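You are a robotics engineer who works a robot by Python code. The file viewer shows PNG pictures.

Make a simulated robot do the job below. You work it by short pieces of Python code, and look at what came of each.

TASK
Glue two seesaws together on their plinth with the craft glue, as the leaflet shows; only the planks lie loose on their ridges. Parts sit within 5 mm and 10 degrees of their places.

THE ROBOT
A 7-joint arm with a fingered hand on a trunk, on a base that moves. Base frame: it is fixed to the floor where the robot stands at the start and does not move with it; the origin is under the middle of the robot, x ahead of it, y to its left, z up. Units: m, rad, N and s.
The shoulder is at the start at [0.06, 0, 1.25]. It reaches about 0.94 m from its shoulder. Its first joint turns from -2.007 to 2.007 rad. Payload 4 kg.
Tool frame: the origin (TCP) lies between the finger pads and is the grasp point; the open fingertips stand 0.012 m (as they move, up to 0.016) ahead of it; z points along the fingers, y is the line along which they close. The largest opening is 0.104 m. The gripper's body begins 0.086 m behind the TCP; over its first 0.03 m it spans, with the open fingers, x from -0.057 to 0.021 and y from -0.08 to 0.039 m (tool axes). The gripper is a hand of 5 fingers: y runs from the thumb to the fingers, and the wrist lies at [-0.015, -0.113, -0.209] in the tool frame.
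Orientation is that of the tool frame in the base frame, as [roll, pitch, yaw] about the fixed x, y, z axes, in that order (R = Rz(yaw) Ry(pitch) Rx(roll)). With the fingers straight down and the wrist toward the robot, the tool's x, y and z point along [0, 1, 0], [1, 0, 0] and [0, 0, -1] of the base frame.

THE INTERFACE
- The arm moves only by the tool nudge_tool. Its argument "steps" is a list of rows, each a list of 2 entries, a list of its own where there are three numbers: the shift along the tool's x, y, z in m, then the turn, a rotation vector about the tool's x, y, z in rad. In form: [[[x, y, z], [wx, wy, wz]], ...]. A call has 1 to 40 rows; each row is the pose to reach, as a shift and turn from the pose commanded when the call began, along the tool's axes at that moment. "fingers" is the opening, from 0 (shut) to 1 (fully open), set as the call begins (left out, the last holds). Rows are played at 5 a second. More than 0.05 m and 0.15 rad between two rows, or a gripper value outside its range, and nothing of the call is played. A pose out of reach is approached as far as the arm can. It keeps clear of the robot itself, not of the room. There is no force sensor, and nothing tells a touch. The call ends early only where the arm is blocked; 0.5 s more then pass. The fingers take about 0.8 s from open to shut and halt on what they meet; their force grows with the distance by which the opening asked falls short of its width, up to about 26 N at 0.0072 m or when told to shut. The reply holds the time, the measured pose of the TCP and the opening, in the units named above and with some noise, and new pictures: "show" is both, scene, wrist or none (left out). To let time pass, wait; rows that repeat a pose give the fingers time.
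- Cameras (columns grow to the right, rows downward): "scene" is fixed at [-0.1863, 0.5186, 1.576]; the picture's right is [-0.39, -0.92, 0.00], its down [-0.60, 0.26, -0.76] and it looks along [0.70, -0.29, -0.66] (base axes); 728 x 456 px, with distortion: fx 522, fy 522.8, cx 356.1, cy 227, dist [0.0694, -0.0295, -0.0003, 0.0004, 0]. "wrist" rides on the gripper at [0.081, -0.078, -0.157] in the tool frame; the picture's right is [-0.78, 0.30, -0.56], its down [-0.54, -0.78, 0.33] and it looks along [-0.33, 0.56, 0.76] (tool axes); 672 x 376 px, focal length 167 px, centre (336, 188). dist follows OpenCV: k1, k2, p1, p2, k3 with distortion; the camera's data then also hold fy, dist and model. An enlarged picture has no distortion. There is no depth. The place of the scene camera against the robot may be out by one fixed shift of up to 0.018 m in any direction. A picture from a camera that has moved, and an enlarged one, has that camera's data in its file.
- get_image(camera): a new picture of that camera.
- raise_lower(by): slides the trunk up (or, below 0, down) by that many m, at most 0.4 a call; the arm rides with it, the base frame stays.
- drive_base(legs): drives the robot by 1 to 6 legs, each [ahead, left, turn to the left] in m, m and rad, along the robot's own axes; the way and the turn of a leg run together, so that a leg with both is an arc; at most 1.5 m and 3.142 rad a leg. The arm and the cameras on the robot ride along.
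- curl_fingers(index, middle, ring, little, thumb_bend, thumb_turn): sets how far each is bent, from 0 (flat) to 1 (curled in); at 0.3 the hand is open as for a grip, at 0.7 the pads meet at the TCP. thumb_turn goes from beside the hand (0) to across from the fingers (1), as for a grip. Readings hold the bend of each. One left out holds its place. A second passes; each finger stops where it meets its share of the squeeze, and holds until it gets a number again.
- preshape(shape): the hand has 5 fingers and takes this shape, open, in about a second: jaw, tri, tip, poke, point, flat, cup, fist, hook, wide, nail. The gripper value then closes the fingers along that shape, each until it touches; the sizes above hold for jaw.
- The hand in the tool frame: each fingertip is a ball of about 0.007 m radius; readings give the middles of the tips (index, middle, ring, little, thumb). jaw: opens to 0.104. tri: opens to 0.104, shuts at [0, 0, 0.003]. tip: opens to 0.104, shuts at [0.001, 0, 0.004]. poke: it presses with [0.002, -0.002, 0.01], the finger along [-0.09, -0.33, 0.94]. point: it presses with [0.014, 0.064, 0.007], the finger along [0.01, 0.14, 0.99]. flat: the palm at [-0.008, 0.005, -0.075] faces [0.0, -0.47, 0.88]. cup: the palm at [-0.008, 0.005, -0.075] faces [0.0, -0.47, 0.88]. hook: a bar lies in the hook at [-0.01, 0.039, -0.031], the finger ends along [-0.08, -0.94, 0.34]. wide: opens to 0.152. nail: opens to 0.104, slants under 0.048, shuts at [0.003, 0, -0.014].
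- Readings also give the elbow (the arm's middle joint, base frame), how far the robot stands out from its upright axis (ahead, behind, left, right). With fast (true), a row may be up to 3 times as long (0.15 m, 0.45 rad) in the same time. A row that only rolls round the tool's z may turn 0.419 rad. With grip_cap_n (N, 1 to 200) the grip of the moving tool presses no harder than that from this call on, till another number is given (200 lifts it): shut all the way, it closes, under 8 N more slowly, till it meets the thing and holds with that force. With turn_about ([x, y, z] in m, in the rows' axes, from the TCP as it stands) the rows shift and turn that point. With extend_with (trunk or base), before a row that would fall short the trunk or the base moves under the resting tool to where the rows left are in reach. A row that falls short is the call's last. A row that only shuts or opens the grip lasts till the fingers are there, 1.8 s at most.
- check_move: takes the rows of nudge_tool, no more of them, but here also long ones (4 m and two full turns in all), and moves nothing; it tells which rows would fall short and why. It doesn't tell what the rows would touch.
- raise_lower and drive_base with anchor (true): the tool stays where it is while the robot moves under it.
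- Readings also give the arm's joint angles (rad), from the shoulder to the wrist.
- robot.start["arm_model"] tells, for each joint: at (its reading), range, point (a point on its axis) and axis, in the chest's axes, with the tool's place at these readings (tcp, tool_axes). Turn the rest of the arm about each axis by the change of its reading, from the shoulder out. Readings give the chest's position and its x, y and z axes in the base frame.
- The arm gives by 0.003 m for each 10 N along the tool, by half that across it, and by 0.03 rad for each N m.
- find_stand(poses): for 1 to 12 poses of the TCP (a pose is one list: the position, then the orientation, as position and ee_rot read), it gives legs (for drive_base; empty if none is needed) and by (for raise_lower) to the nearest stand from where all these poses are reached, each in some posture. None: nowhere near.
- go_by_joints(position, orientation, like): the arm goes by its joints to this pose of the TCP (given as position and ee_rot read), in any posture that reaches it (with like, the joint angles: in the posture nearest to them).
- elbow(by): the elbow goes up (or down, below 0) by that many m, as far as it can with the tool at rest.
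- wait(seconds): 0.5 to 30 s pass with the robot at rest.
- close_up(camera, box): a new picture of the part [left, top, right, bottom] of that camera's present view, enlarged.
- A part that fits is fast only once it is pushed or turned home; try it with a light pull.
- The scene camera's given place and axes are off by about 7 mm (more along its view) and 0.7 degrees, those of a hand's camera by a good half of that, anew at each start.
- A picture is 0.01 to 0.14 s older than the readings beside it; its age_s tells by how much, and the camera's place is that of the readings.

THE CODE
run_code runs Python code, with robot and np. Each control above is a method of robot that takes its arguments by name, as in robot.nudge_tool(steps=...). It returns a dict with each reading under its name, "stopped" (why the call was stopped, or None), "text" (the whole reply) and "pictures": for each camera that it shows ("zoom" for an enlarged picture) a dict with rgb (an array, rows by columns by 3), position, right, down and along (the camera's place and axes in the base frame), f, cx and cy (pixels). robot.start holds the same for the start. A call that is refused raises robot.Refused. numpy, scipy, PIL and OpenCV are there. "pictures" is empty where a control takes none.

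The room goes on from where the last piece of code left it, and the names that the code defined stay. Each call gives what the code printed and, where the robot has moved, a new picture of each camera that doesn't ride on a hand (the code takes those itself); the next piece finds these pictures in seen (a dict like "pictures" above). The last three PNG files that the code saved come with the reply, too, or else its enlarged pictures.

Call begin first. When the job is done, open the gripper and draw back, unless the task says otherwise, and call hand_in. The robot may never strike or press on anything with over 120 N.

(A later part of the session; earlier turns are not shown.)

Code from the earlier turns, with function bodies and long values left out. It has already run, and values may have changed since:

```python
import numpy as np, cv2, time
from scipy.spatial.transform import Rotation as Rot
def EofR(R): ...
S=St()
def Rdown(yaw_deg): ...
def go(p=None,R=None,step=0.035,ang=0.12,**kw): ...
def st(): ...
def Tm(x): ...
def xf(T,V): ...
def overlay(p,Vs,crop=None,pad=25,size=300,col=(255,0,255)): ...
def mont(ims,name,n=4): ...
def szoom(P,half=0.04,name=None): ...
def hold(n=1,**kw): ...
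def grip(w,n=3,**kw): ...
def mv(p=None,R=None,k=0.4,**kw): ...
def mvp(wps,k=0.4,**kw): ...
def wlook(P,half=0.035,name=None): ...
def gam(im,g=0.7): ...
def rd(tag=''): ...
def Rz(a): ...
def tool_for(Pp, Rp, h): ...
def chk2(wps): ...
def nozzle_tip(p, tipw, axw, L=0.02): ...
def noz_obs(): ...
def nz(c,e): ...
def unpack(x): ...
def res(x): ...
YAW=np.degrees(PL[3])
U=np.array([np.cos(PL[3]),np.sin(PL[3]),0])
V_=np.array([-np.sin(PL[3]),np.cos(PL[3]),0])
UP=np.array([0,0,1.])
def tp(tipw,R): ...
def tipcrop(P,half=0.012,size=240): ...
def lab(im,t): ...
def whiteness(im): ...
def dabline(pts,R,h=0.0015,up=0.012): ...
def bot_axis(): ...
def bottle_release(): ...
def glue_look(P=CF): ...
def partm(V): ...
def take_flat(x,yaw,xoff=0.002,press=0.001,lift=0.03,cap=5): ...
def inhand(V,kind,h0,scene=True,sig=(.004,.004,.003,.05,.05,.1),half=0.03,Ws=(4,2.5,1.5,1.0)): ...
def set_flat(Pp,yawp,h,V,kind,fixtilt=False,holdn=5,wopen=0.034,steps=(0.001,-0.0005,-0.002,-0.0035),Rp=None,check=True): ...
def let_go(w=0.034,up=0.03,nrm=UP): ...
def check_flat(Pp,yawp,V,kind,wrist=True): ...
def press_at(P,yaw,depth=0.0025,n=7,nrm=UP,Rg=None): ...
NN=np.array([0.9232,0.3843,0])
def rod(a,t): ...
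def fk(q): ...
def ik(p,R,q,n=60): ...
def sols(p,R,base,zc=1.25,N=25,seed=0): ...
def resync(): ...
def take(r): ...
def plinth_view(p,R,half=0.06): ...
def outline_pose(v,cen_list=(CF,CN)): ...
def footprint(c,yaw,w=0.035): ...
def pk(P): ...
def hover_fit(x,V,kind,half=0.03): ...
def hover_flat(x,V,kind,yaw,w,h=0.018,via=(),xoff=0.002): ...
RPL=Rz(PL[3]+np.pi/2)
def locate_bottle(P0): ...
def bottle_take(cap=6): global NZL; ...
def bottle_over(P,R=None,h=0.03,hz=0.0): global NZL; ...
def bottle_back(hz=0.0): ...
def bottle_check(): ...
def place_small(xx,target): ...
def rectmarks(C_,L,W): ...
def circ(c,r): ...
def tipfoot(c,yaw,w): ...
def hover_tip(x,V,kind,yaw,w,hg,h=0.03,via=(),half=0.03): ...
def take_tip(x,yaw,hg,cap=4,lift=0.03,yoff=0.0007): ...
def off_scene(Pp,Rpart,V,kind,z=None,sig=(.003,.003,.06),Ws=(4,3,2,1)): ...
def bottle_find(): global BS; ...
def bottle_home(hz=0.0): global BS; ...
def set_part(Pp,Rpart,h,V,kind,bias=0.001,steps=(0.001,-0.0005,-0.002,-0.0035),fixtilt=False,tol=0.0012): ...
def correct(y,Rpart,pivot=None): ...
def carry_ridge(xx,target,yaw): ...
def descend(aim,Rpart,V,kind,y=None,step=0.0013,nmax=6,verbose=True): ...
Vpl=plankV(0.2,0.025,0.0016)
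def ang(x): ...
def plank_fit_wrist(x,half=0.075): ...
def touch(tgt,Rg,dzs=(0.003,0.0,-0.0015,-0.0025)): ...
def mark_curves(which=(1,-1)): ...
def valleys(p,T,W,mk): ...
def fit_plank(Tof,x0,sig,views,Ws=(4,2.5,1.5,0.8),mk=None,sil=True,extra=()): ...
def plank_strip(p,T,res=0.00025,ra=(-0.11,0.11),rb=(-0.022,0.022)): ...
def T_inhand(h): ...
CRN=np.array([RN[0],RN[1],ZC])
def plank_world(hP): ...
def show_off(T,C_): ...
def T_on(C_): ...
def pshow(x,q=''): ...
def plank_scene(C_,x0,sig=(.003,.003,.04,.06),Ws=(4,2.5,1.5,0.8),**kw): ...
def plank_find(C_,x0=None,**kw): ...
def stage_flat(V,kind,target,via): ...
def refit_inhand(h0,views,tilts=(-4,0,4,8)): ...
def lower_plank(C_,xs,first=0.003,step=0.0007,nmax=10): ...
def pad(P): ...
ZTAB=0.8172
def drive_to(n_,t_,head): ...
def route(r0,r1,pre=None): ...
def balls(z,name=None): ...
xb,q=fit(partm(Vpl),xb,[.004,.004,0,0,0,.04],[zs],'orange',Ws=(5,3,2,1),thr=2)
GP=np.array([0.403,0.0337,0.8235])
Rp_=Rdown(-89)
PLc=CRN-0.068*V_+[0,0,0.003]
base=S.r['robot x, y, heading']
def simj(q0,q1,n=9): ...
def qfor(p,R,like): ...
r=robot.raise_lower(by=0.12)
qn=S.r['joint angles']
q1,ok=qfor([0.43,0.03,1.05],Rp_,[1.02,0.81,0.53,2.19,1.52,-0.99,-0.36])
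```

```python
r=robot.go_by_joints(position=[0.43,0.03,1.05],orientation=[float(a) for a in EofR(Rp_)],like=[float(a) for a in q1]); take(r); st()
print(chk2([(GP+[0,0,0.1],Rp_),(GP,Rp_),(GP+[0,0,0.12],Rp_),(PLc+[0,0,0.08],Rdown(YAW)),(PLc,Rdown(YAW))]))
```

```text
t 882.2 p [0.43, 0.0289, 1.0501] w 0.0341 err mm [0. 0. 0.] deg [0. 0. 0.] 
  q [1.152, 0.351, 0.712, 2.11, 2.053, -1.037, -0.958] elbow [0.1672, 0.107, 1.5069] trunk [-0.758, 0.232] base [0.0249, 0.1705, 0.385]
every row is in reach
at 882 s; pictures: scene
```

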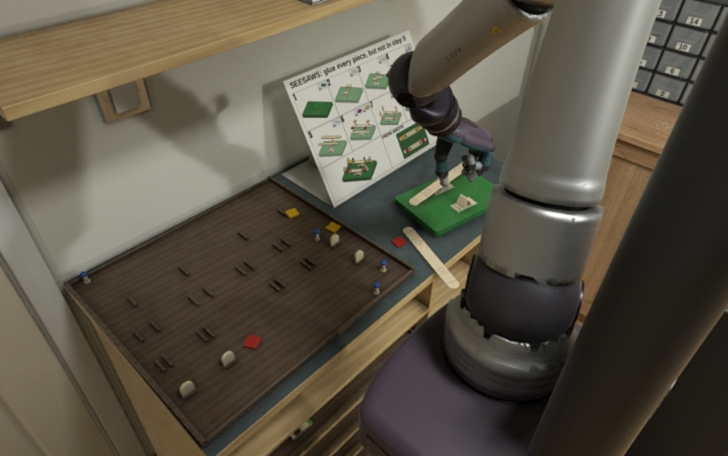

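```python
GP=np.array([0.400,0.0336,0.8245]); Rp_=Rdown(-88.8)
mvp([(GP+[0,0,0.1],Rp_),(GP+[0,0,0.03],Rp_,0.025)],step=0.045,fingers=0.037/0.104); mv(); rd(); st()
zw=wlook(np.array([0.44,0.035,0.82]),0.075); zs=szoom(np.array([0.46,0.035,ZTAB]),0.09)
xw,q=fit_plank(Tm,xb,[.004,.004,0,0,0,.03],[zw],Ws=(6,4,2.5,1.5,0.8)); print(xw[:3],np.degrees(xw[3:]),q)
xs,q=fit_plank(Tm,xb,[.004,.004,0,0,0,.03],[zs],Ws=(6,4,2.5,1.5,0.8)); print(xs[:3],np.degrees(xs[3:]),q)
xc,q=fit_plank(Tm,xb,[.004,.004,.003,0.01,0.02,.03],[zw,zs],Ws=(6,4,2.5,1.5,0.8)); print(xc[:3],np.degrees(xc[3:]),q)
mont([overlay(zw,partm(Vpl)(xw),size=600),overlay(zs,partm(Vpl)(xs),size=600)],'m.png',2)
```

```text
t 884.3 cmdz 0.8538 err [-0.5  0.  -0.5] [-0.   0.1  0. ] w 0.0363 idx [ 9.  25.4  4.2] th [  0.  -26.    2.4]
t 884.3 p [0.3988, 0.034, 0.8533] w 0.0363 err mm [-0.5  0.  -0.5] deg [-0.01  0.06  0.04] 
  q [0.935, 0.913, 0.433, 2.178, 1.421, -0.956, -0.239] elbow [0.3174, 0.0452, 1.39] trunk [-0.758, 0.232] base [0.0249, 0.1705, 0.385]
[0.4702 0.0346 0.8203] [ 0.     -0.      1.0809] [('e', 72, 0.2), ('m', 40, 0.13)]
[0.4707 0.0353 0.8203] [ 0.     -0.      1.0241] [('e', 50, 0.21), ('m', 57, 0.19)]
[0.4699 0.0351 0.821 ] [-0.1863 -0.3335  1.1566] [('e', 72, 0.2), ('e', 45, 0.3), ('m', 48, 0.17), ('m', 56, 0.16)]
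at 884 s; pictures: scene, m.png
```

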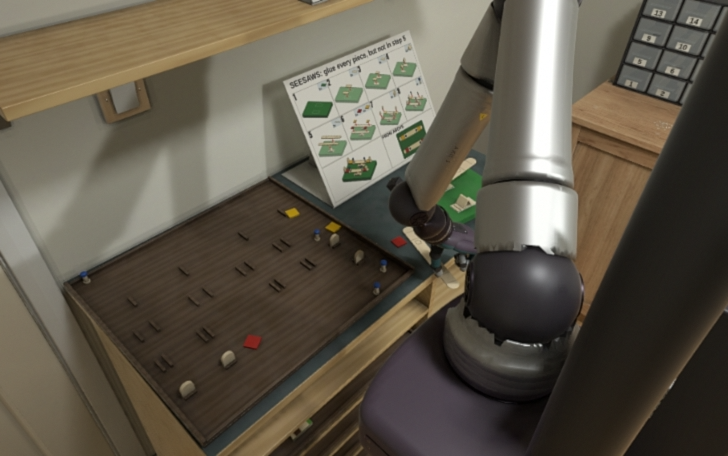

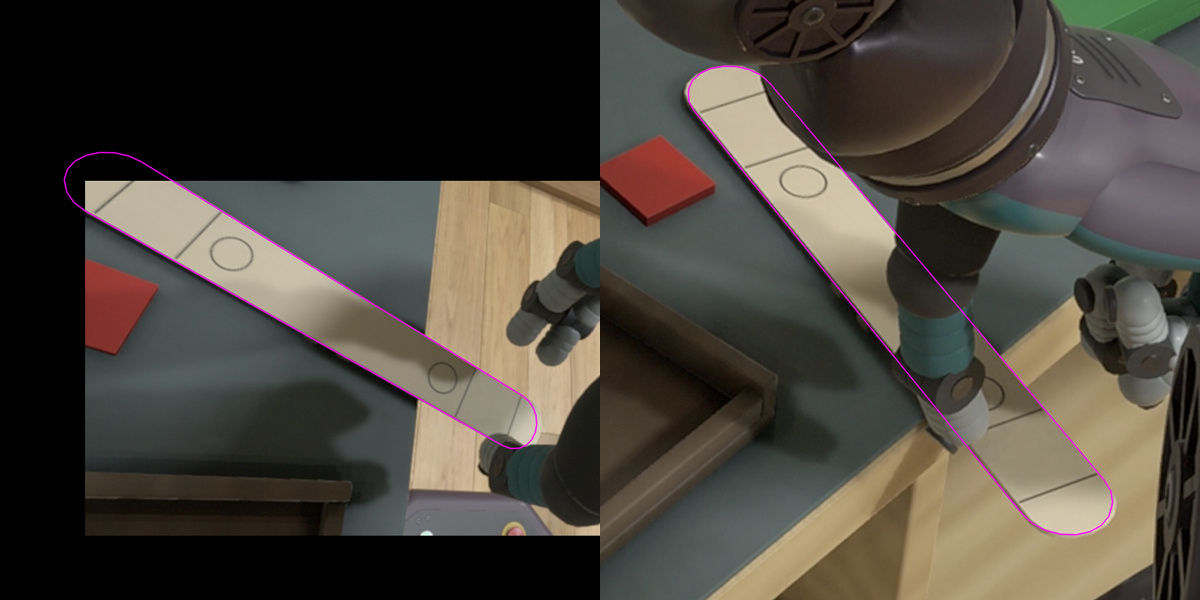

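```python
GP=np.array([0.400,0.0333,0.8246]); Rp_=Rdown(-88.9)
go(GP,Rp_,step=0.008); rd('down'); za=szoom(GP,0.035); zwa=wlook(GP,0.035); ia,ib=balls(za),balls(zwa)
hold(3,fingers=0.0,grip_cap_n=4); rd('shut')
go(S.p+[0,0,0.008],step=0.004); rd('up')
zw=wlook(S.p+[0.045,0,0],0.075); zs=szoom(S.p+[0.06,0,0],0.09)
hP,q=fit_plank(T_inhand,[0.070,0,-0.0043,0,0,0],[.003,.002,.002,.08,.08,.04],[zw,zs],Ws=(6,3,1.5,0.8)); print((hP[:3]*1000).round(1),np.degrees(hP[3:]).round(1),q)
mont([ia,ib,overlay(zw,[xf(T_inhand(hP),Vpl)],size=450),overlay(zs,[xf(T_inhand(hP),Vpl)],size=450)],'m.png',2)
```

```text
down t 885.7 cmdz 0.8246 err [ 1.   0.3 -0.2] [-0.   0.2  0.2] w 0.0363 idx [ 9.  25.4  4.2] th [  0.  -26.    2.4]
shut t 887.3 cmdz 0.8246 err [ 1.   0.3 -0.2] [-0.   0.2  0.2] w 0.0 idx [9.3 4.5 4.4] th [ 0.5 -7.8  3.3]
up t 888.3 cmdz 0.8326 err [ 1.1  0.9 -0.3] [-0.   0.2  0.2] w 0.0 idx [9.3 4.5 4.4] th [ 0.4 -4.9  1.9]
[71.2 -0.6 -3.3] [0.1 1.1 1.2] [('e', 13, 0.21), ('e', 11, 0.47), ('m', 22, 0.49), ('m', 5, 0.58)]
at 888 s; pictures: scene, m.png
```

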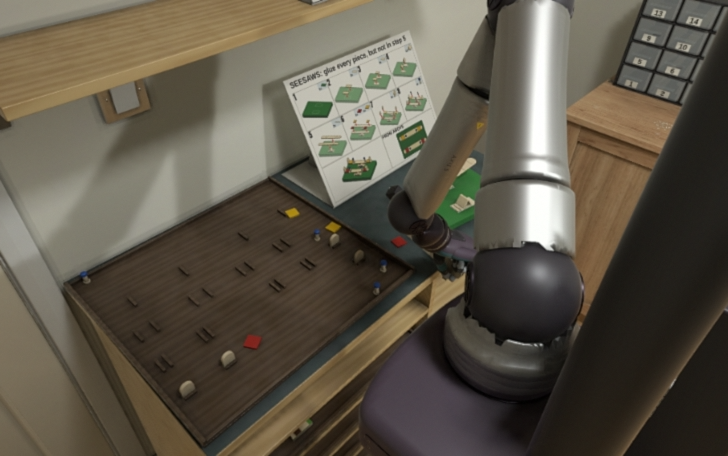

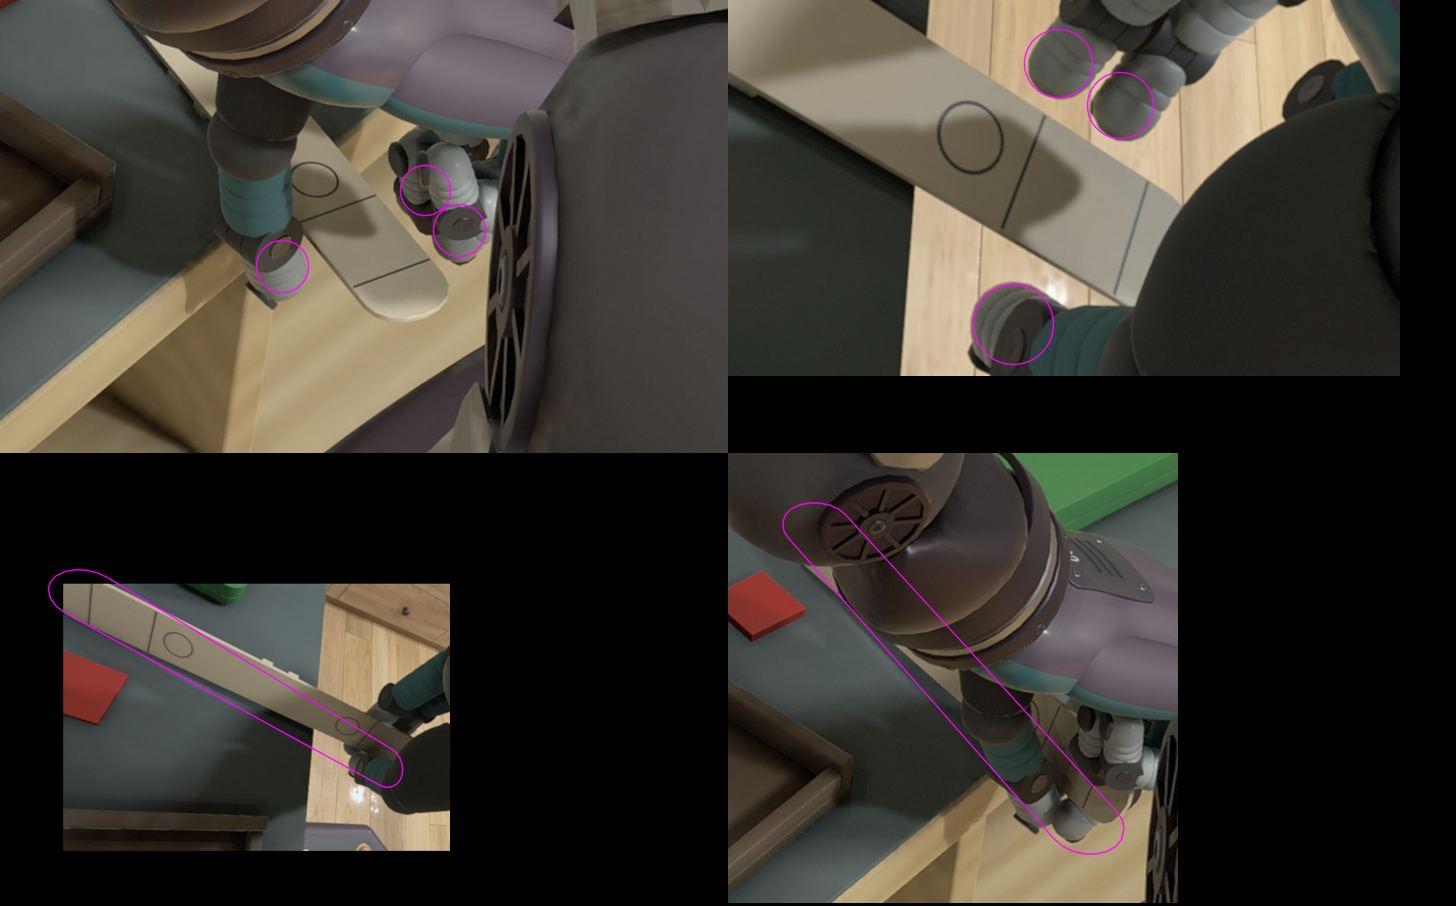

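```python
zw=wlook(S.p+[0.02,0,0],0.04); zs=szoom(S.p+[0.0,0,0],0.035); zw2=wlook(S.p+[0.1,0,0],0.07)
mont([gam(zw['rgb'],0.6),gam(zs['rgb'],0.6),gam(zw2['rgb'],0.6)],'m.png',2)
```

```text
at 888 s; pictures: m.png
```

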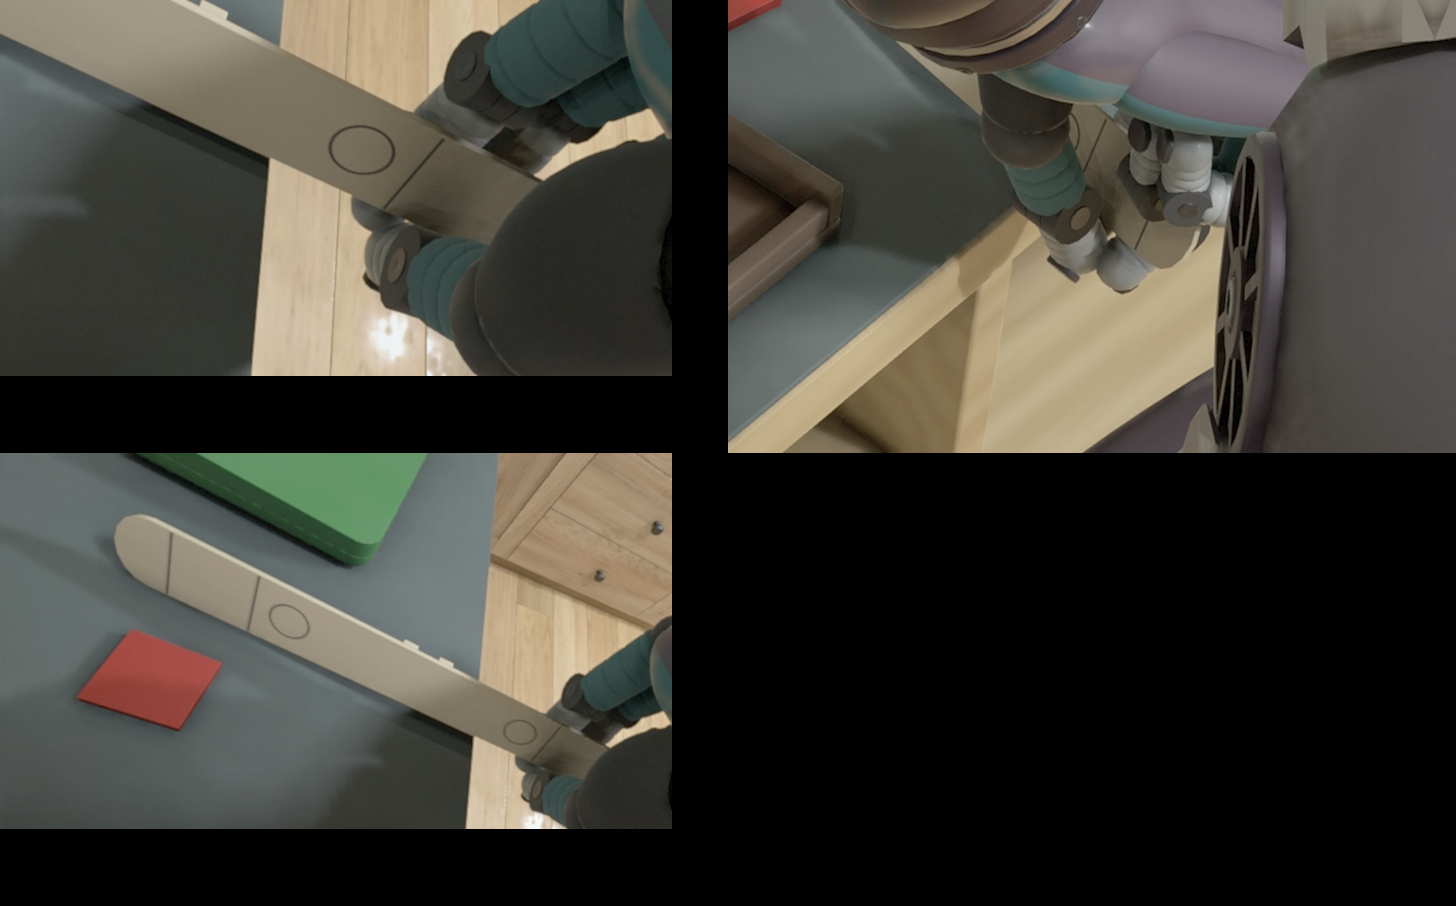

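```python
go(S.p-[0,0,0.009],step=0.004)
ims=[]
for w_ in (0.008,0.016,0.024,0.032,0.040):
    grip(w_,2); ims.append(gam(wlook(S.p+[0.07,0,0],0.07)['rgb'],0.6))
rd()
mont(ims,'m.png',2)
```

```text
t 894.3 cmdz 0.8236 err [0.4 0.8 0.8] [-0.   0.2  0.2] w 0.0371 idx [ 9.  26.8  4.1] th [  0.2 -27.8   2.6]
at 894 s; pictures: scene, m.png
```

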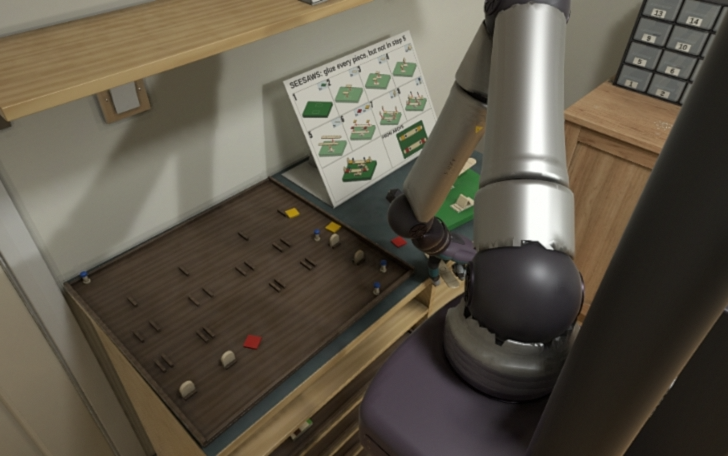

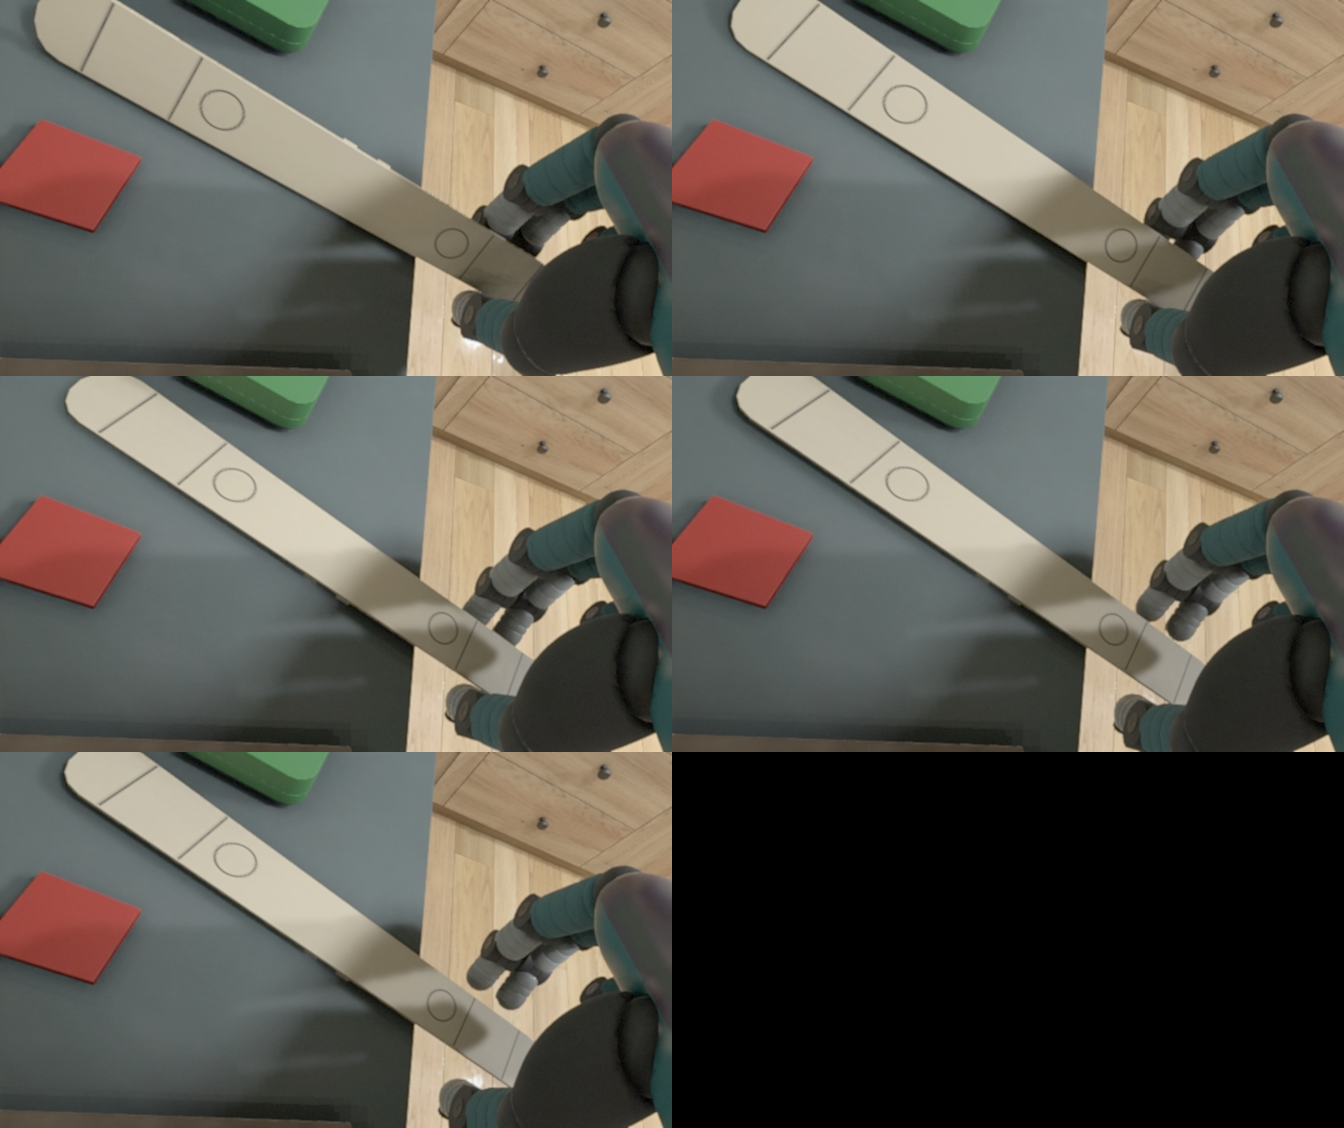

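```python
mv(S.p+[0,0,0.06],step=0.012); r=robot.preshape(shape='nail'); take(r)
Rp_=Rdown(-90)
mvp([(np.array([0.474,0.03,0.88]),Rp_),(np.array([0.474,0.03,0.845]),Rp_,0.02)],fingers=0.036/0.104); mv(); rd()
zw=wlook(np.array([0.50,0.03,0.82]),0.085)
best=None
for dy in (-0.008,-0.004,0,0.004):
  for yw in (-4,-2,0):
    xw,q=fit_plank(Tm,[0.470,0.034+dy,0.8205,0,0,np.radians(yw)],[.004,.004,0,0,0,.03],[zw],Ws=(6,4,2.5,1.5,0.8)); s_=sum(a[1] for a in q)
    if best is None or s_>best[0]: best=(s_,xw,q)
_,xw,q=best; print(xw[:3],np.degrees(xw[3:]),q)
mont([overlay(zw,partm(Vpl)(xw),size=700)],'m.png',2)
```

```text
t 899.2 cmdz 0.8463 err [0.3 0.1 0.9] [ 0.1 -0.  -0. ] w 0.0361 idx [  1.5  24.3 -14. ] th [  0.5 -26.7 -15.3]
[0.468  0.0293 0.8205] [ 0.     0.    -2.006] [('e', 77, 0.23), ('m', 34, 0.11)]
at 899 s; pictures: scene, m.png
```

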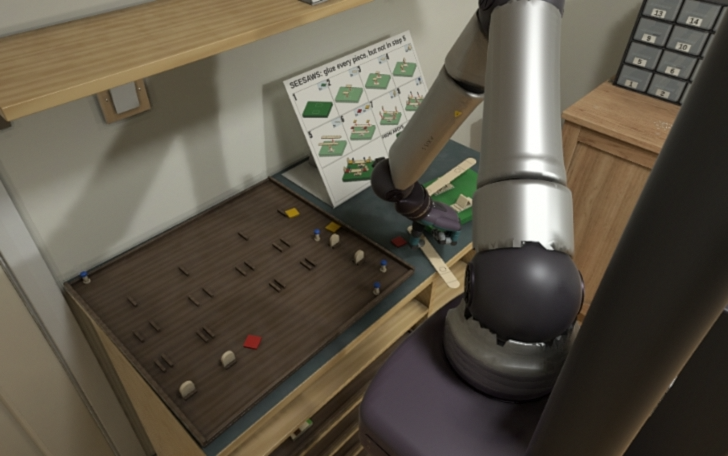

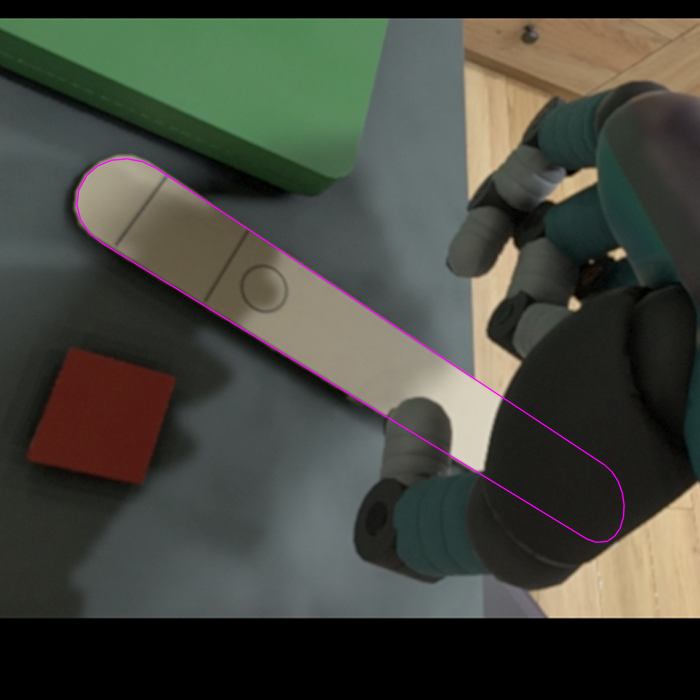

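```python
take_flat([xw[0],xw[1]+0.0005,ZTAB],-92,xoff=-0.005,press=0.0005,lift=0.012,cap=5)
zw=wlook(S.p+[0.035,0,0],0.075); zs=szoom(S.p+[0.0,0,0],0.09)
hP=refit_inhand([-0.005,0.001,0.0065,0,0,0],[zw,zs],tilts=(-4,0,4))
mont([overlay(zw,[xf(T_inhand(hP),Vpl)],size=600),overlay(zs,[xf(T_inhand(hP),Vpl)],size=600)],'m.png',2)
```

```text
down t 900.8 cmdz 0.8122 err [1.7 0.3 1.2] [ 0.  -0.3 -0.2] w 0.0361 idx [  1.5  24.3 -14. ] th [  0.5 -26.7 -15.3]
shut t 901.9 cmdz 0.8122 err [ 1.6 -0.1  1.1] [-0.1 -0.2 -0.2] w 0.0249 idx [  3.2  14.4 -13.4] th [  1.8 -23.4 -14.2]
up t 903.0 cmdz 0.8242 err [ 1.2  2.  -0.8] [ 0.1 -0.2 -0.1] w 0.0188 idx [  3.2  13.9 -12.6] th [  2.8 -22.1 -15.3]
[-5.4  4.5  8.6] [-1.2  3.3  1.7] [('e', 68, 0.26), ('e', 41, 0.38), ('m', 36, 0.13), ('m', 46, 0.1)]
at 903 s; pictures: scene, m.png
```

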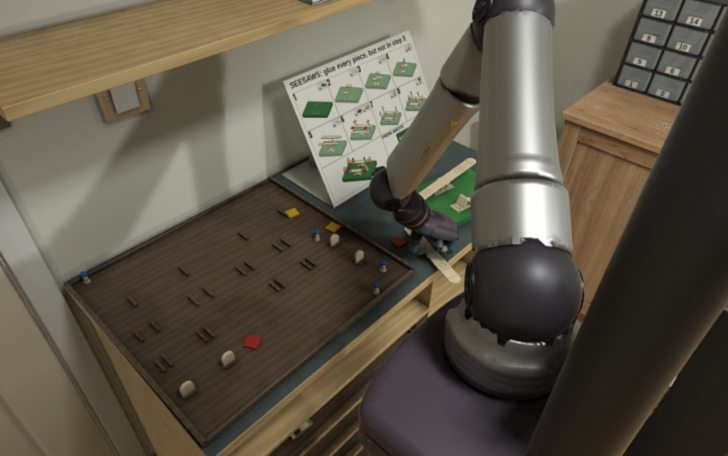

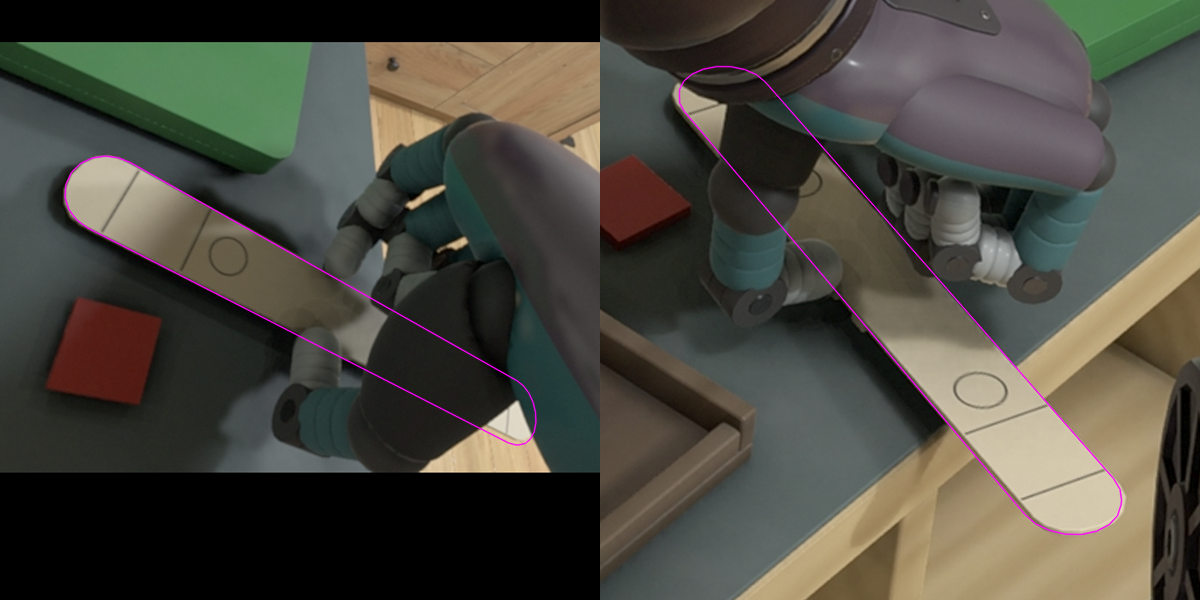

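```python
mv(S.p+[0,0,0.03],step=0.008); rd()
zw=wlook(S.p+[0.035,0,0],0.075); hP=refit_inhand(hP,[zw],tilts=(-3,0,3))
assert S.r['gripper_width']>0.015
pt,Rt=tool_for(CRN+[0,0,0.03],RPL,[*hP[:3],0,0,hP[5]])
w=[(np.array([0.475,0.03,0.93]),S.R,0.02),(np.array([0.52,-0.04,0.935]),Rdown(-40),0.025),(pt+[0,0,0.03],Rt,0.025),(pt,Rt,0.012)]
print(chk2(w)); mvp(w,ang=0.11); mv(); rd(); st()
zw=wlook(S.p+0.035*V_,0.075); zs=szoom(CRN+[0,0,0.02],0.07)
hP=refit_inhand(hP,[zw,zs],tilts=(-3,0,3)); show_off(T_inhand(hP),CRN)
mont([overlay(zw,[xf(T_inhand(hP),Vpl)],size=600),overlay(zs,[xf(T_inhand(hP),Vpl)],size=600)],'m.png',2)
```

```text
t 904.3 cmdz 0.8543 err [ 0.2 -0.2  0.2] [ 0.1 -0.1 -0.1] w 0.0188 idx [  3.2  13.9 -12.6] th [  2.8 -22.1 -15.3]
[-5.4  3.8  8.5] [-1.4  3.8  2.2] [('e', 61, 0.16), ('m', 37, 0.09)]
every row is in reach
 t 910.0 cmdz 0.8869 err [-0.1 -0.  -0.4] [-0.1 -0.1  0. ] w 0.0182 idx [  2.6  12.7 -12.3] th [  1.9 -22.4 -13.3]
t 910.0 p [0.5704, -0.1022, 0.8865] w 0.0182 err mm [-0.1 -0.  -0.4] deg [-0.07 -0.11  0.04] 
  q [1.389, 1.025, 0.435, 1.529, 0.593, 0.3, -1.539] elbow [0.2395, -0.0616, 1.3621] trunk [-0.758, 0.232] base [0.0249, 0.1705, 0.385]
[-5.7  4.1  7.9] [-3.5  6.9  3.5] [('e', 70, 0.42), ('e', 91, 0.23), ('m', 36, 0.21), ('m', 45, 0.09)]
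plank vs crest mm [-0.2  0.2 29.3] roll,tilt,yaw [-3.3  7.2  1.4]
at 910 s; pictures: scene, m.png
```

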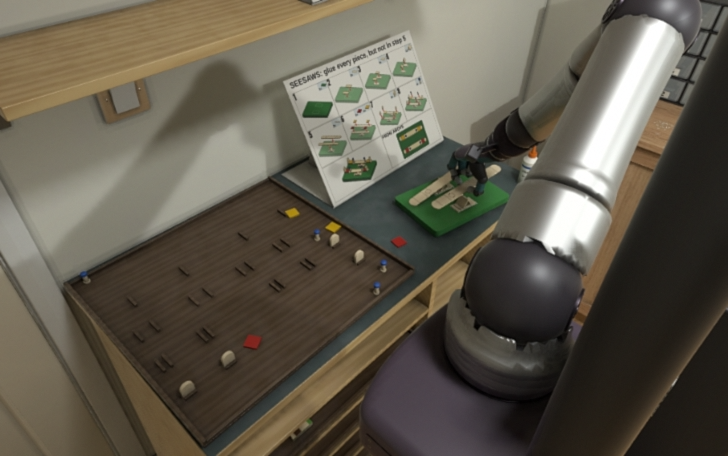

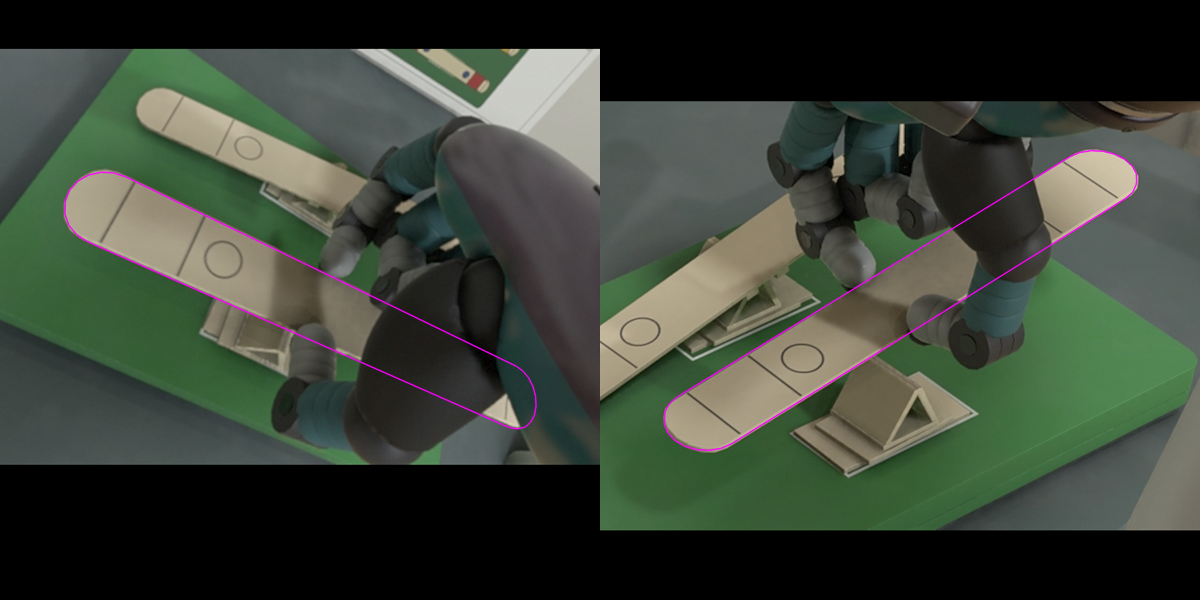

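```python
Rpart=RPL@Rot.from_rotvec([np.radians(-2),np.radians(4),0]).as_matrix()
pt,Rt=tool_for(CRN+[0,0,0.005],Rpart,hP)
mv(pt,Rt,step=0.008,k=0.3); rd()
zw=wlook(S.p+0.035*V_,0.075); zs=szoom(CRN+[0,0,0.005],0.06)
hP=refit_inhand(hP,[zw,zs],tilts=(-2,0,2)); show_off(T_inhand(hP),CRN)
z2=szoom(CRN,0.025); z3=wlook(CRN,0.03)
mont([overlay(zw,[xf(T_inhand(hP),Vpl)],size=450),overlay(zs,[xf(T_inhand(hP),Vpl)],size=450),gam(z3['rgb']),gam(z2['rgb'])],'m.png',2)
```

```text
t 911.3 cmdz 0.8628 err [-0.2  0.1 -0.2] [-0.   0.1 -0. ] w 0.0182 idx [  2.6  12.7 -12.3] th [  1.9 -22.4 -13.3]
[-5.5  3.3  7.5] [-4.   6.9  3.7] [('e', 71, 0.24), ('e', 91, 0.06), ('m', 36, 0.12), ('m', 43, 0.09)]
plank vs crest mm [ 0.2 -0.7  4.5] roll,tilt,yaw [-2.4  4.   0.1]
at 911 s; pictures: scene, m.png
```

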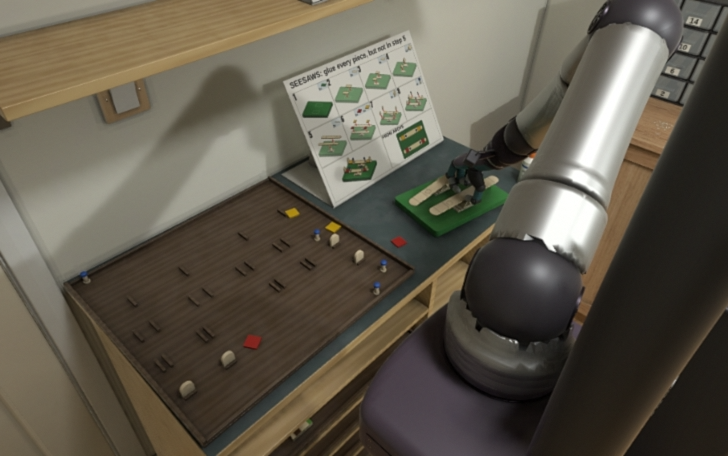

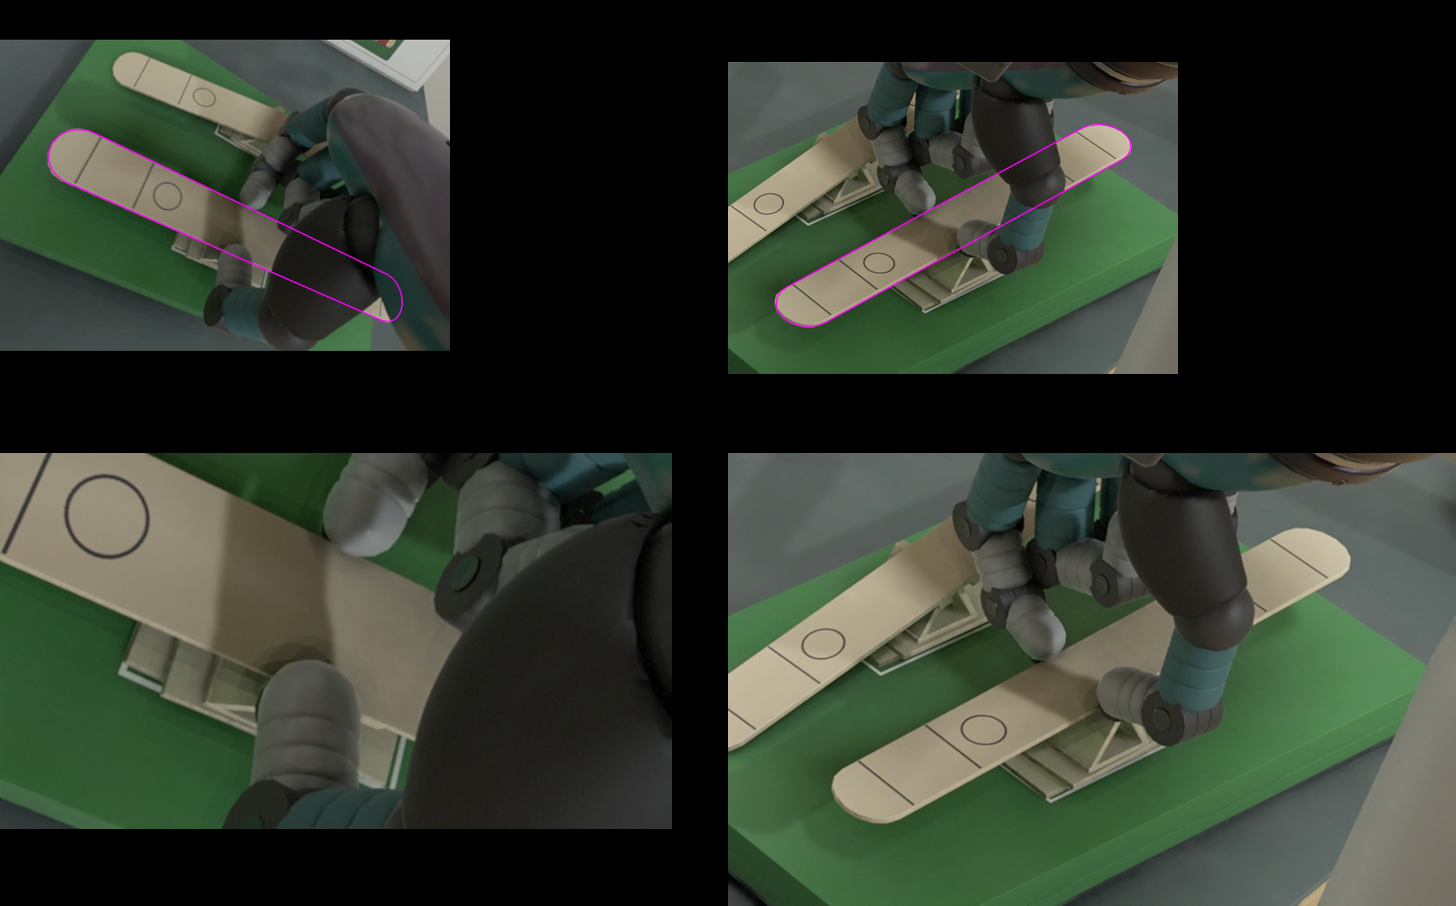

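```python
go(S.p+U*0.0013-UP*0.0028,step=0.003); hold(1)
xs,zs=plank_find(CRN,x0=[-0.0015,-0.001,0]); rd()
for i in range(3):
    go(S.p-UP*0.0007); hold(1); xs,zs=plank_find(CRN,x0=xs); rd()
z2=szoom(CRN,0.02); z3=wlook(CRN,0.03)
mont([gam(z3['rgb']),gam(z2['rgb'])],'m.png',2)
```

```text
plank along -1.1 across -3.5 yaw -0.2 tilt 4.2  [('e', 89, 0.26), ('m', 43, 0.05)]
 t 912.3 cmdz 0.8600 err [-0.   0.4 -0.1] [-0.   0.1 -0. ] w 0.0182 idx [  2.6  12.7 -12.3] th [  1.9 -22.4 -13.3]
  plank along -0.7 across -3.1 yaw -0.1 tilt 5.8  [('e', 90, 0.24), ('m', 43, 0.04)]
 t 913.1 cmdz 0.8593 err [-0.1  0.5 -0.3] [-0.   0.1  0. ] w 0.0182 idx [  2.6  12.7 -12.3] th [  1.9 -22.4 -13.3]
  plank along -0.7 across -3.1 yaw -0.1 tilt 5.8  [('e', 89, 0.24), ('m', 43, 0.05)]
 t 913.7 cmdz 0.8586 err [-0.1  0.5  0.4] [-0.   0.1  0. ] w 0.0182 idx [  2.6  12.7 -12.3] th [  1.9 -22.4 -13.3]
  plank along -0.6 across -2.9 yaw -0.1 tilt 9.5  [('e', 93, 0.16), ('m', 46, 0.04)]
 t 914.3 cmdz 0.8579 err [-0.1  0.3  0.7] [ 0.   0.1 -0. ] w 0.0183 idx [  2.6  12.7 -12.3] th [  1.9 -22.4 -13.3]
at 914 s; pictures: scene, m.png
```

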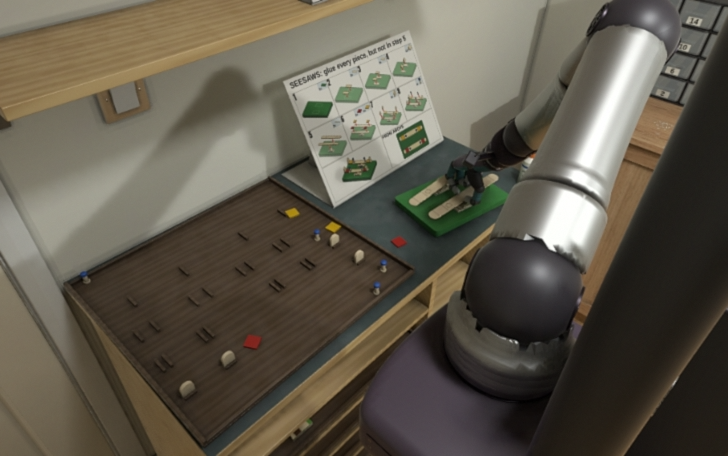

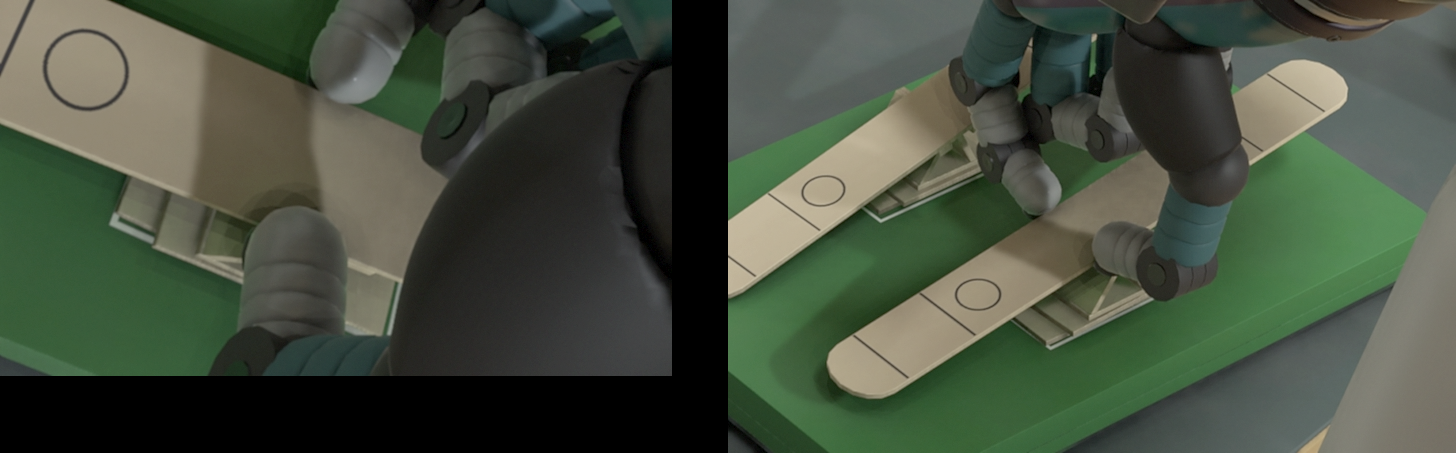

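```python
go(S.p+U*0.0015+UP*0.0004); hold(1); xs,zs=plank_find(CRN,x0=xs); rd()
grip(0.025,2); xs,zs=plank_find(CRN,x0=xs); rd(); za=wlook(CRN,0.03)
grip(0.033,2); xs,zs=plank_find(CRN,x0=xs); rd()
z2=szoom(CRN,0.02); z3=wlook(CRN,0.03)
mont([gam(za['rgb']),gam(z3['rgb']),gam(z2['rgb'])],'m.png',2)
```

```text
plank along -0.5 across -2.8 yaw -0.2 tilt 9.9  [('e', 91, 0.11), ('m', 46, 0.04)]
 t 914.9 cmdz 0.8583 err [ 0.2  0.4 -0.8] [ 0.   0.1 -0.1] w 0.0183 idx [  2.6  12.7 -12.3] th [  1.9 -22.4 -13.3]
  plank along 0.4 across -4.7 yaw -3.9 tilt 5.8  [('e', 93, 0.05), ('m', 43, 0.06)]
 t 916.4 cmdz 0.8583 err [ 0.5 -0.5 -0.3] [ 0.1  0.1 -0. ] w 0.0249 idx [  2.7  20.7 -13.8] th [  2.4 -20.2 -14.4]
  plank along 0.3 across -4.9 yaw -4.3 tilt 4.0  [('e', 96, 0.09), ('m', 43, 0.11)]
 t 917.1 cmdz 0.8583 err [ 0.5 -0.5 -0.3] [-0.1  0.1 -0.1] w 0.0336 idx [  2.2  24.1 -13.6] th [  1.1 -24.6 -15.4]
at 917 s; pictures: scene, m.png
```

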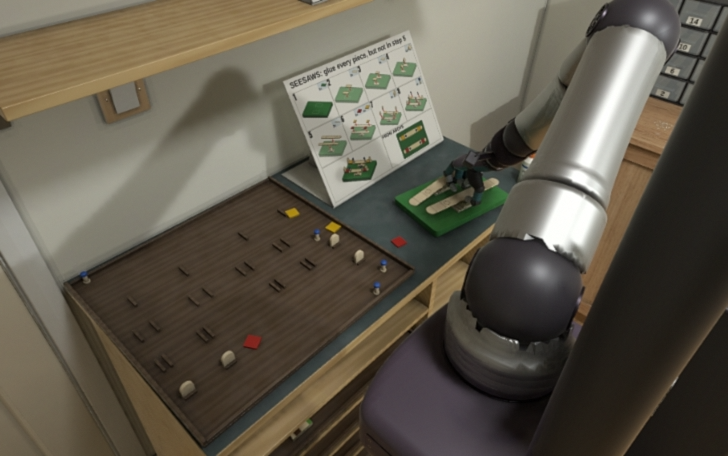

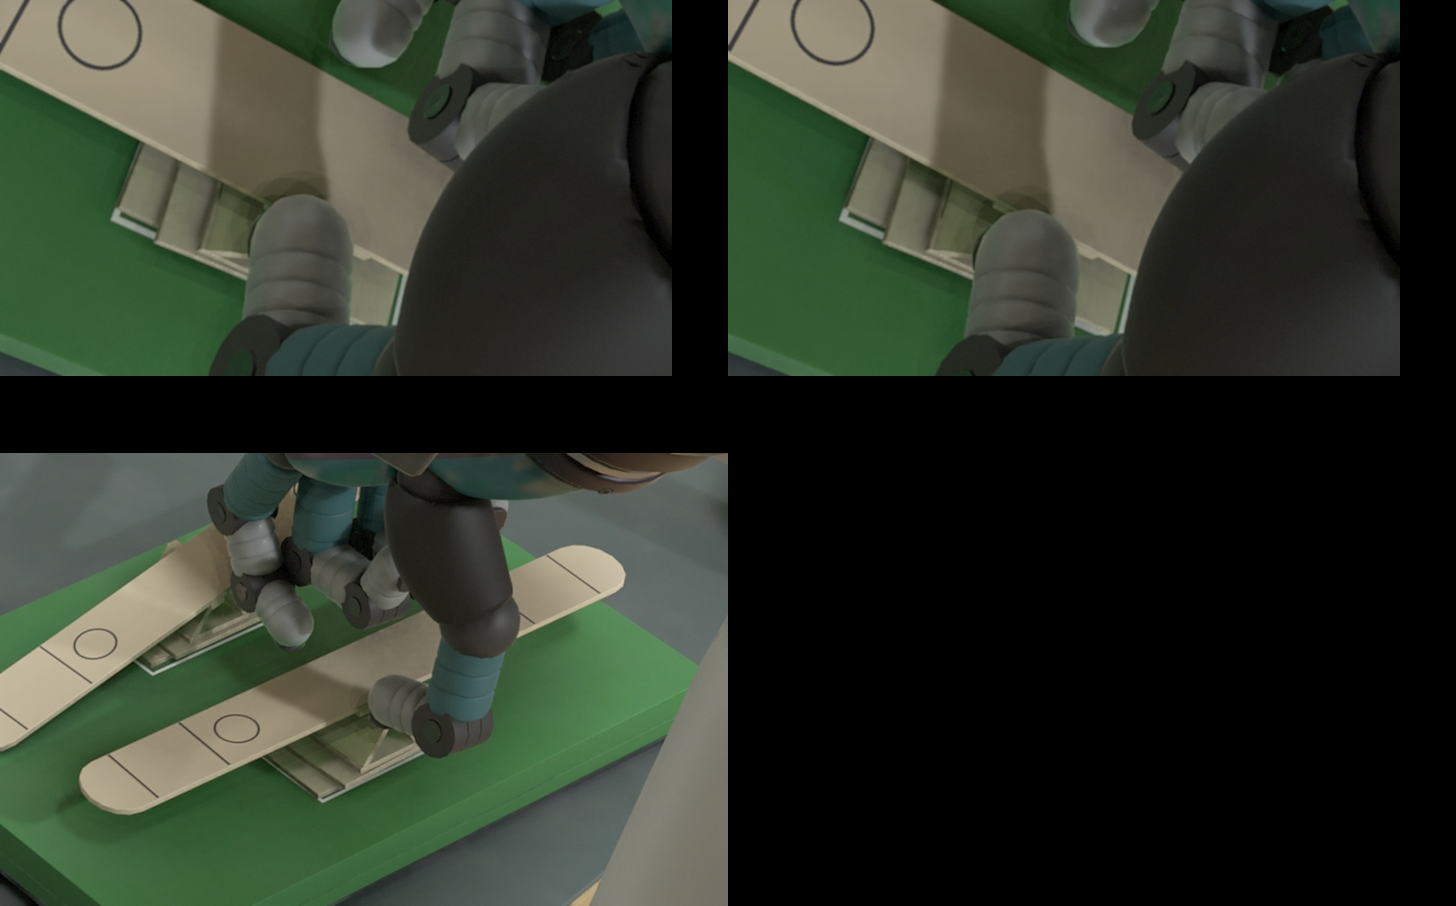

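```python
print(RPL[:,1],U)
go(S.p-U*0.001); hold(2,fingers=0.0,grip_cap_n=3); hold(1); rd('shut'); xs,zs=plank_find(CRN,x0=xs)
assert S.r['gripper_width']>0.014
for i in range(3):
    d=-xs[1]-0.0003
    if abs(d)<0.0008: break
    go(S.p+RPL[:,1]*np.clip(d,-0.003,0.003),step=0.002); hold(1); xs,zs=plank_find(CRN,x0=xs); rd()
z2=szoom(CRN,0.02); z3=wlook(CRN,0.03)
mont([gam(z3['rgb']),gam(z2['rgb'])],'m.png',2)
```

```text
[-0.9819 -0.1893  0.    ] [0.9819 0.1893 0.    ]
shut t 919.5 cmdz 0.8583 err [-0.8 -0.1  0.6] [ 0.1  0.  -0. ] w 0.0195 idx [  3.3  17.3 -13.5] th [  3.3 -18.5 -15.1]
  plank along 0.5 across -4.9 yaw -4.7 tilt 10.6  [('e', 90, 0.05), ('m', 46, 0.1)]
  plank along 0.4 across -3.0 yaw -4.7 tilt 8.8  [('e', 90, 0.05), ('m', 44, 0.08)]
 t 920.5 cmdz 0.8583 err [0.3 0.1 2. ] [-0.2  0.1  0.1] w 0.0193 idx [  3.3  17.3 -13.5] th [  3.3 -18.5 -15.1]
  plank along 0.5 across -0.4 yaw -4.5 tilt 8.3  [('e', 93, 0.08), ('m', 43, 0.04)]
 t 921.5 cmdz 0.8583 err [-0.1 -0.3 -0.2] [-0.2  0.1  0.1] w 0.0193 idx [  3.3  17.3 -13.5] th [  3.3 -18.5 -15.1]
at 922 s; pictures: scene, m.png
```

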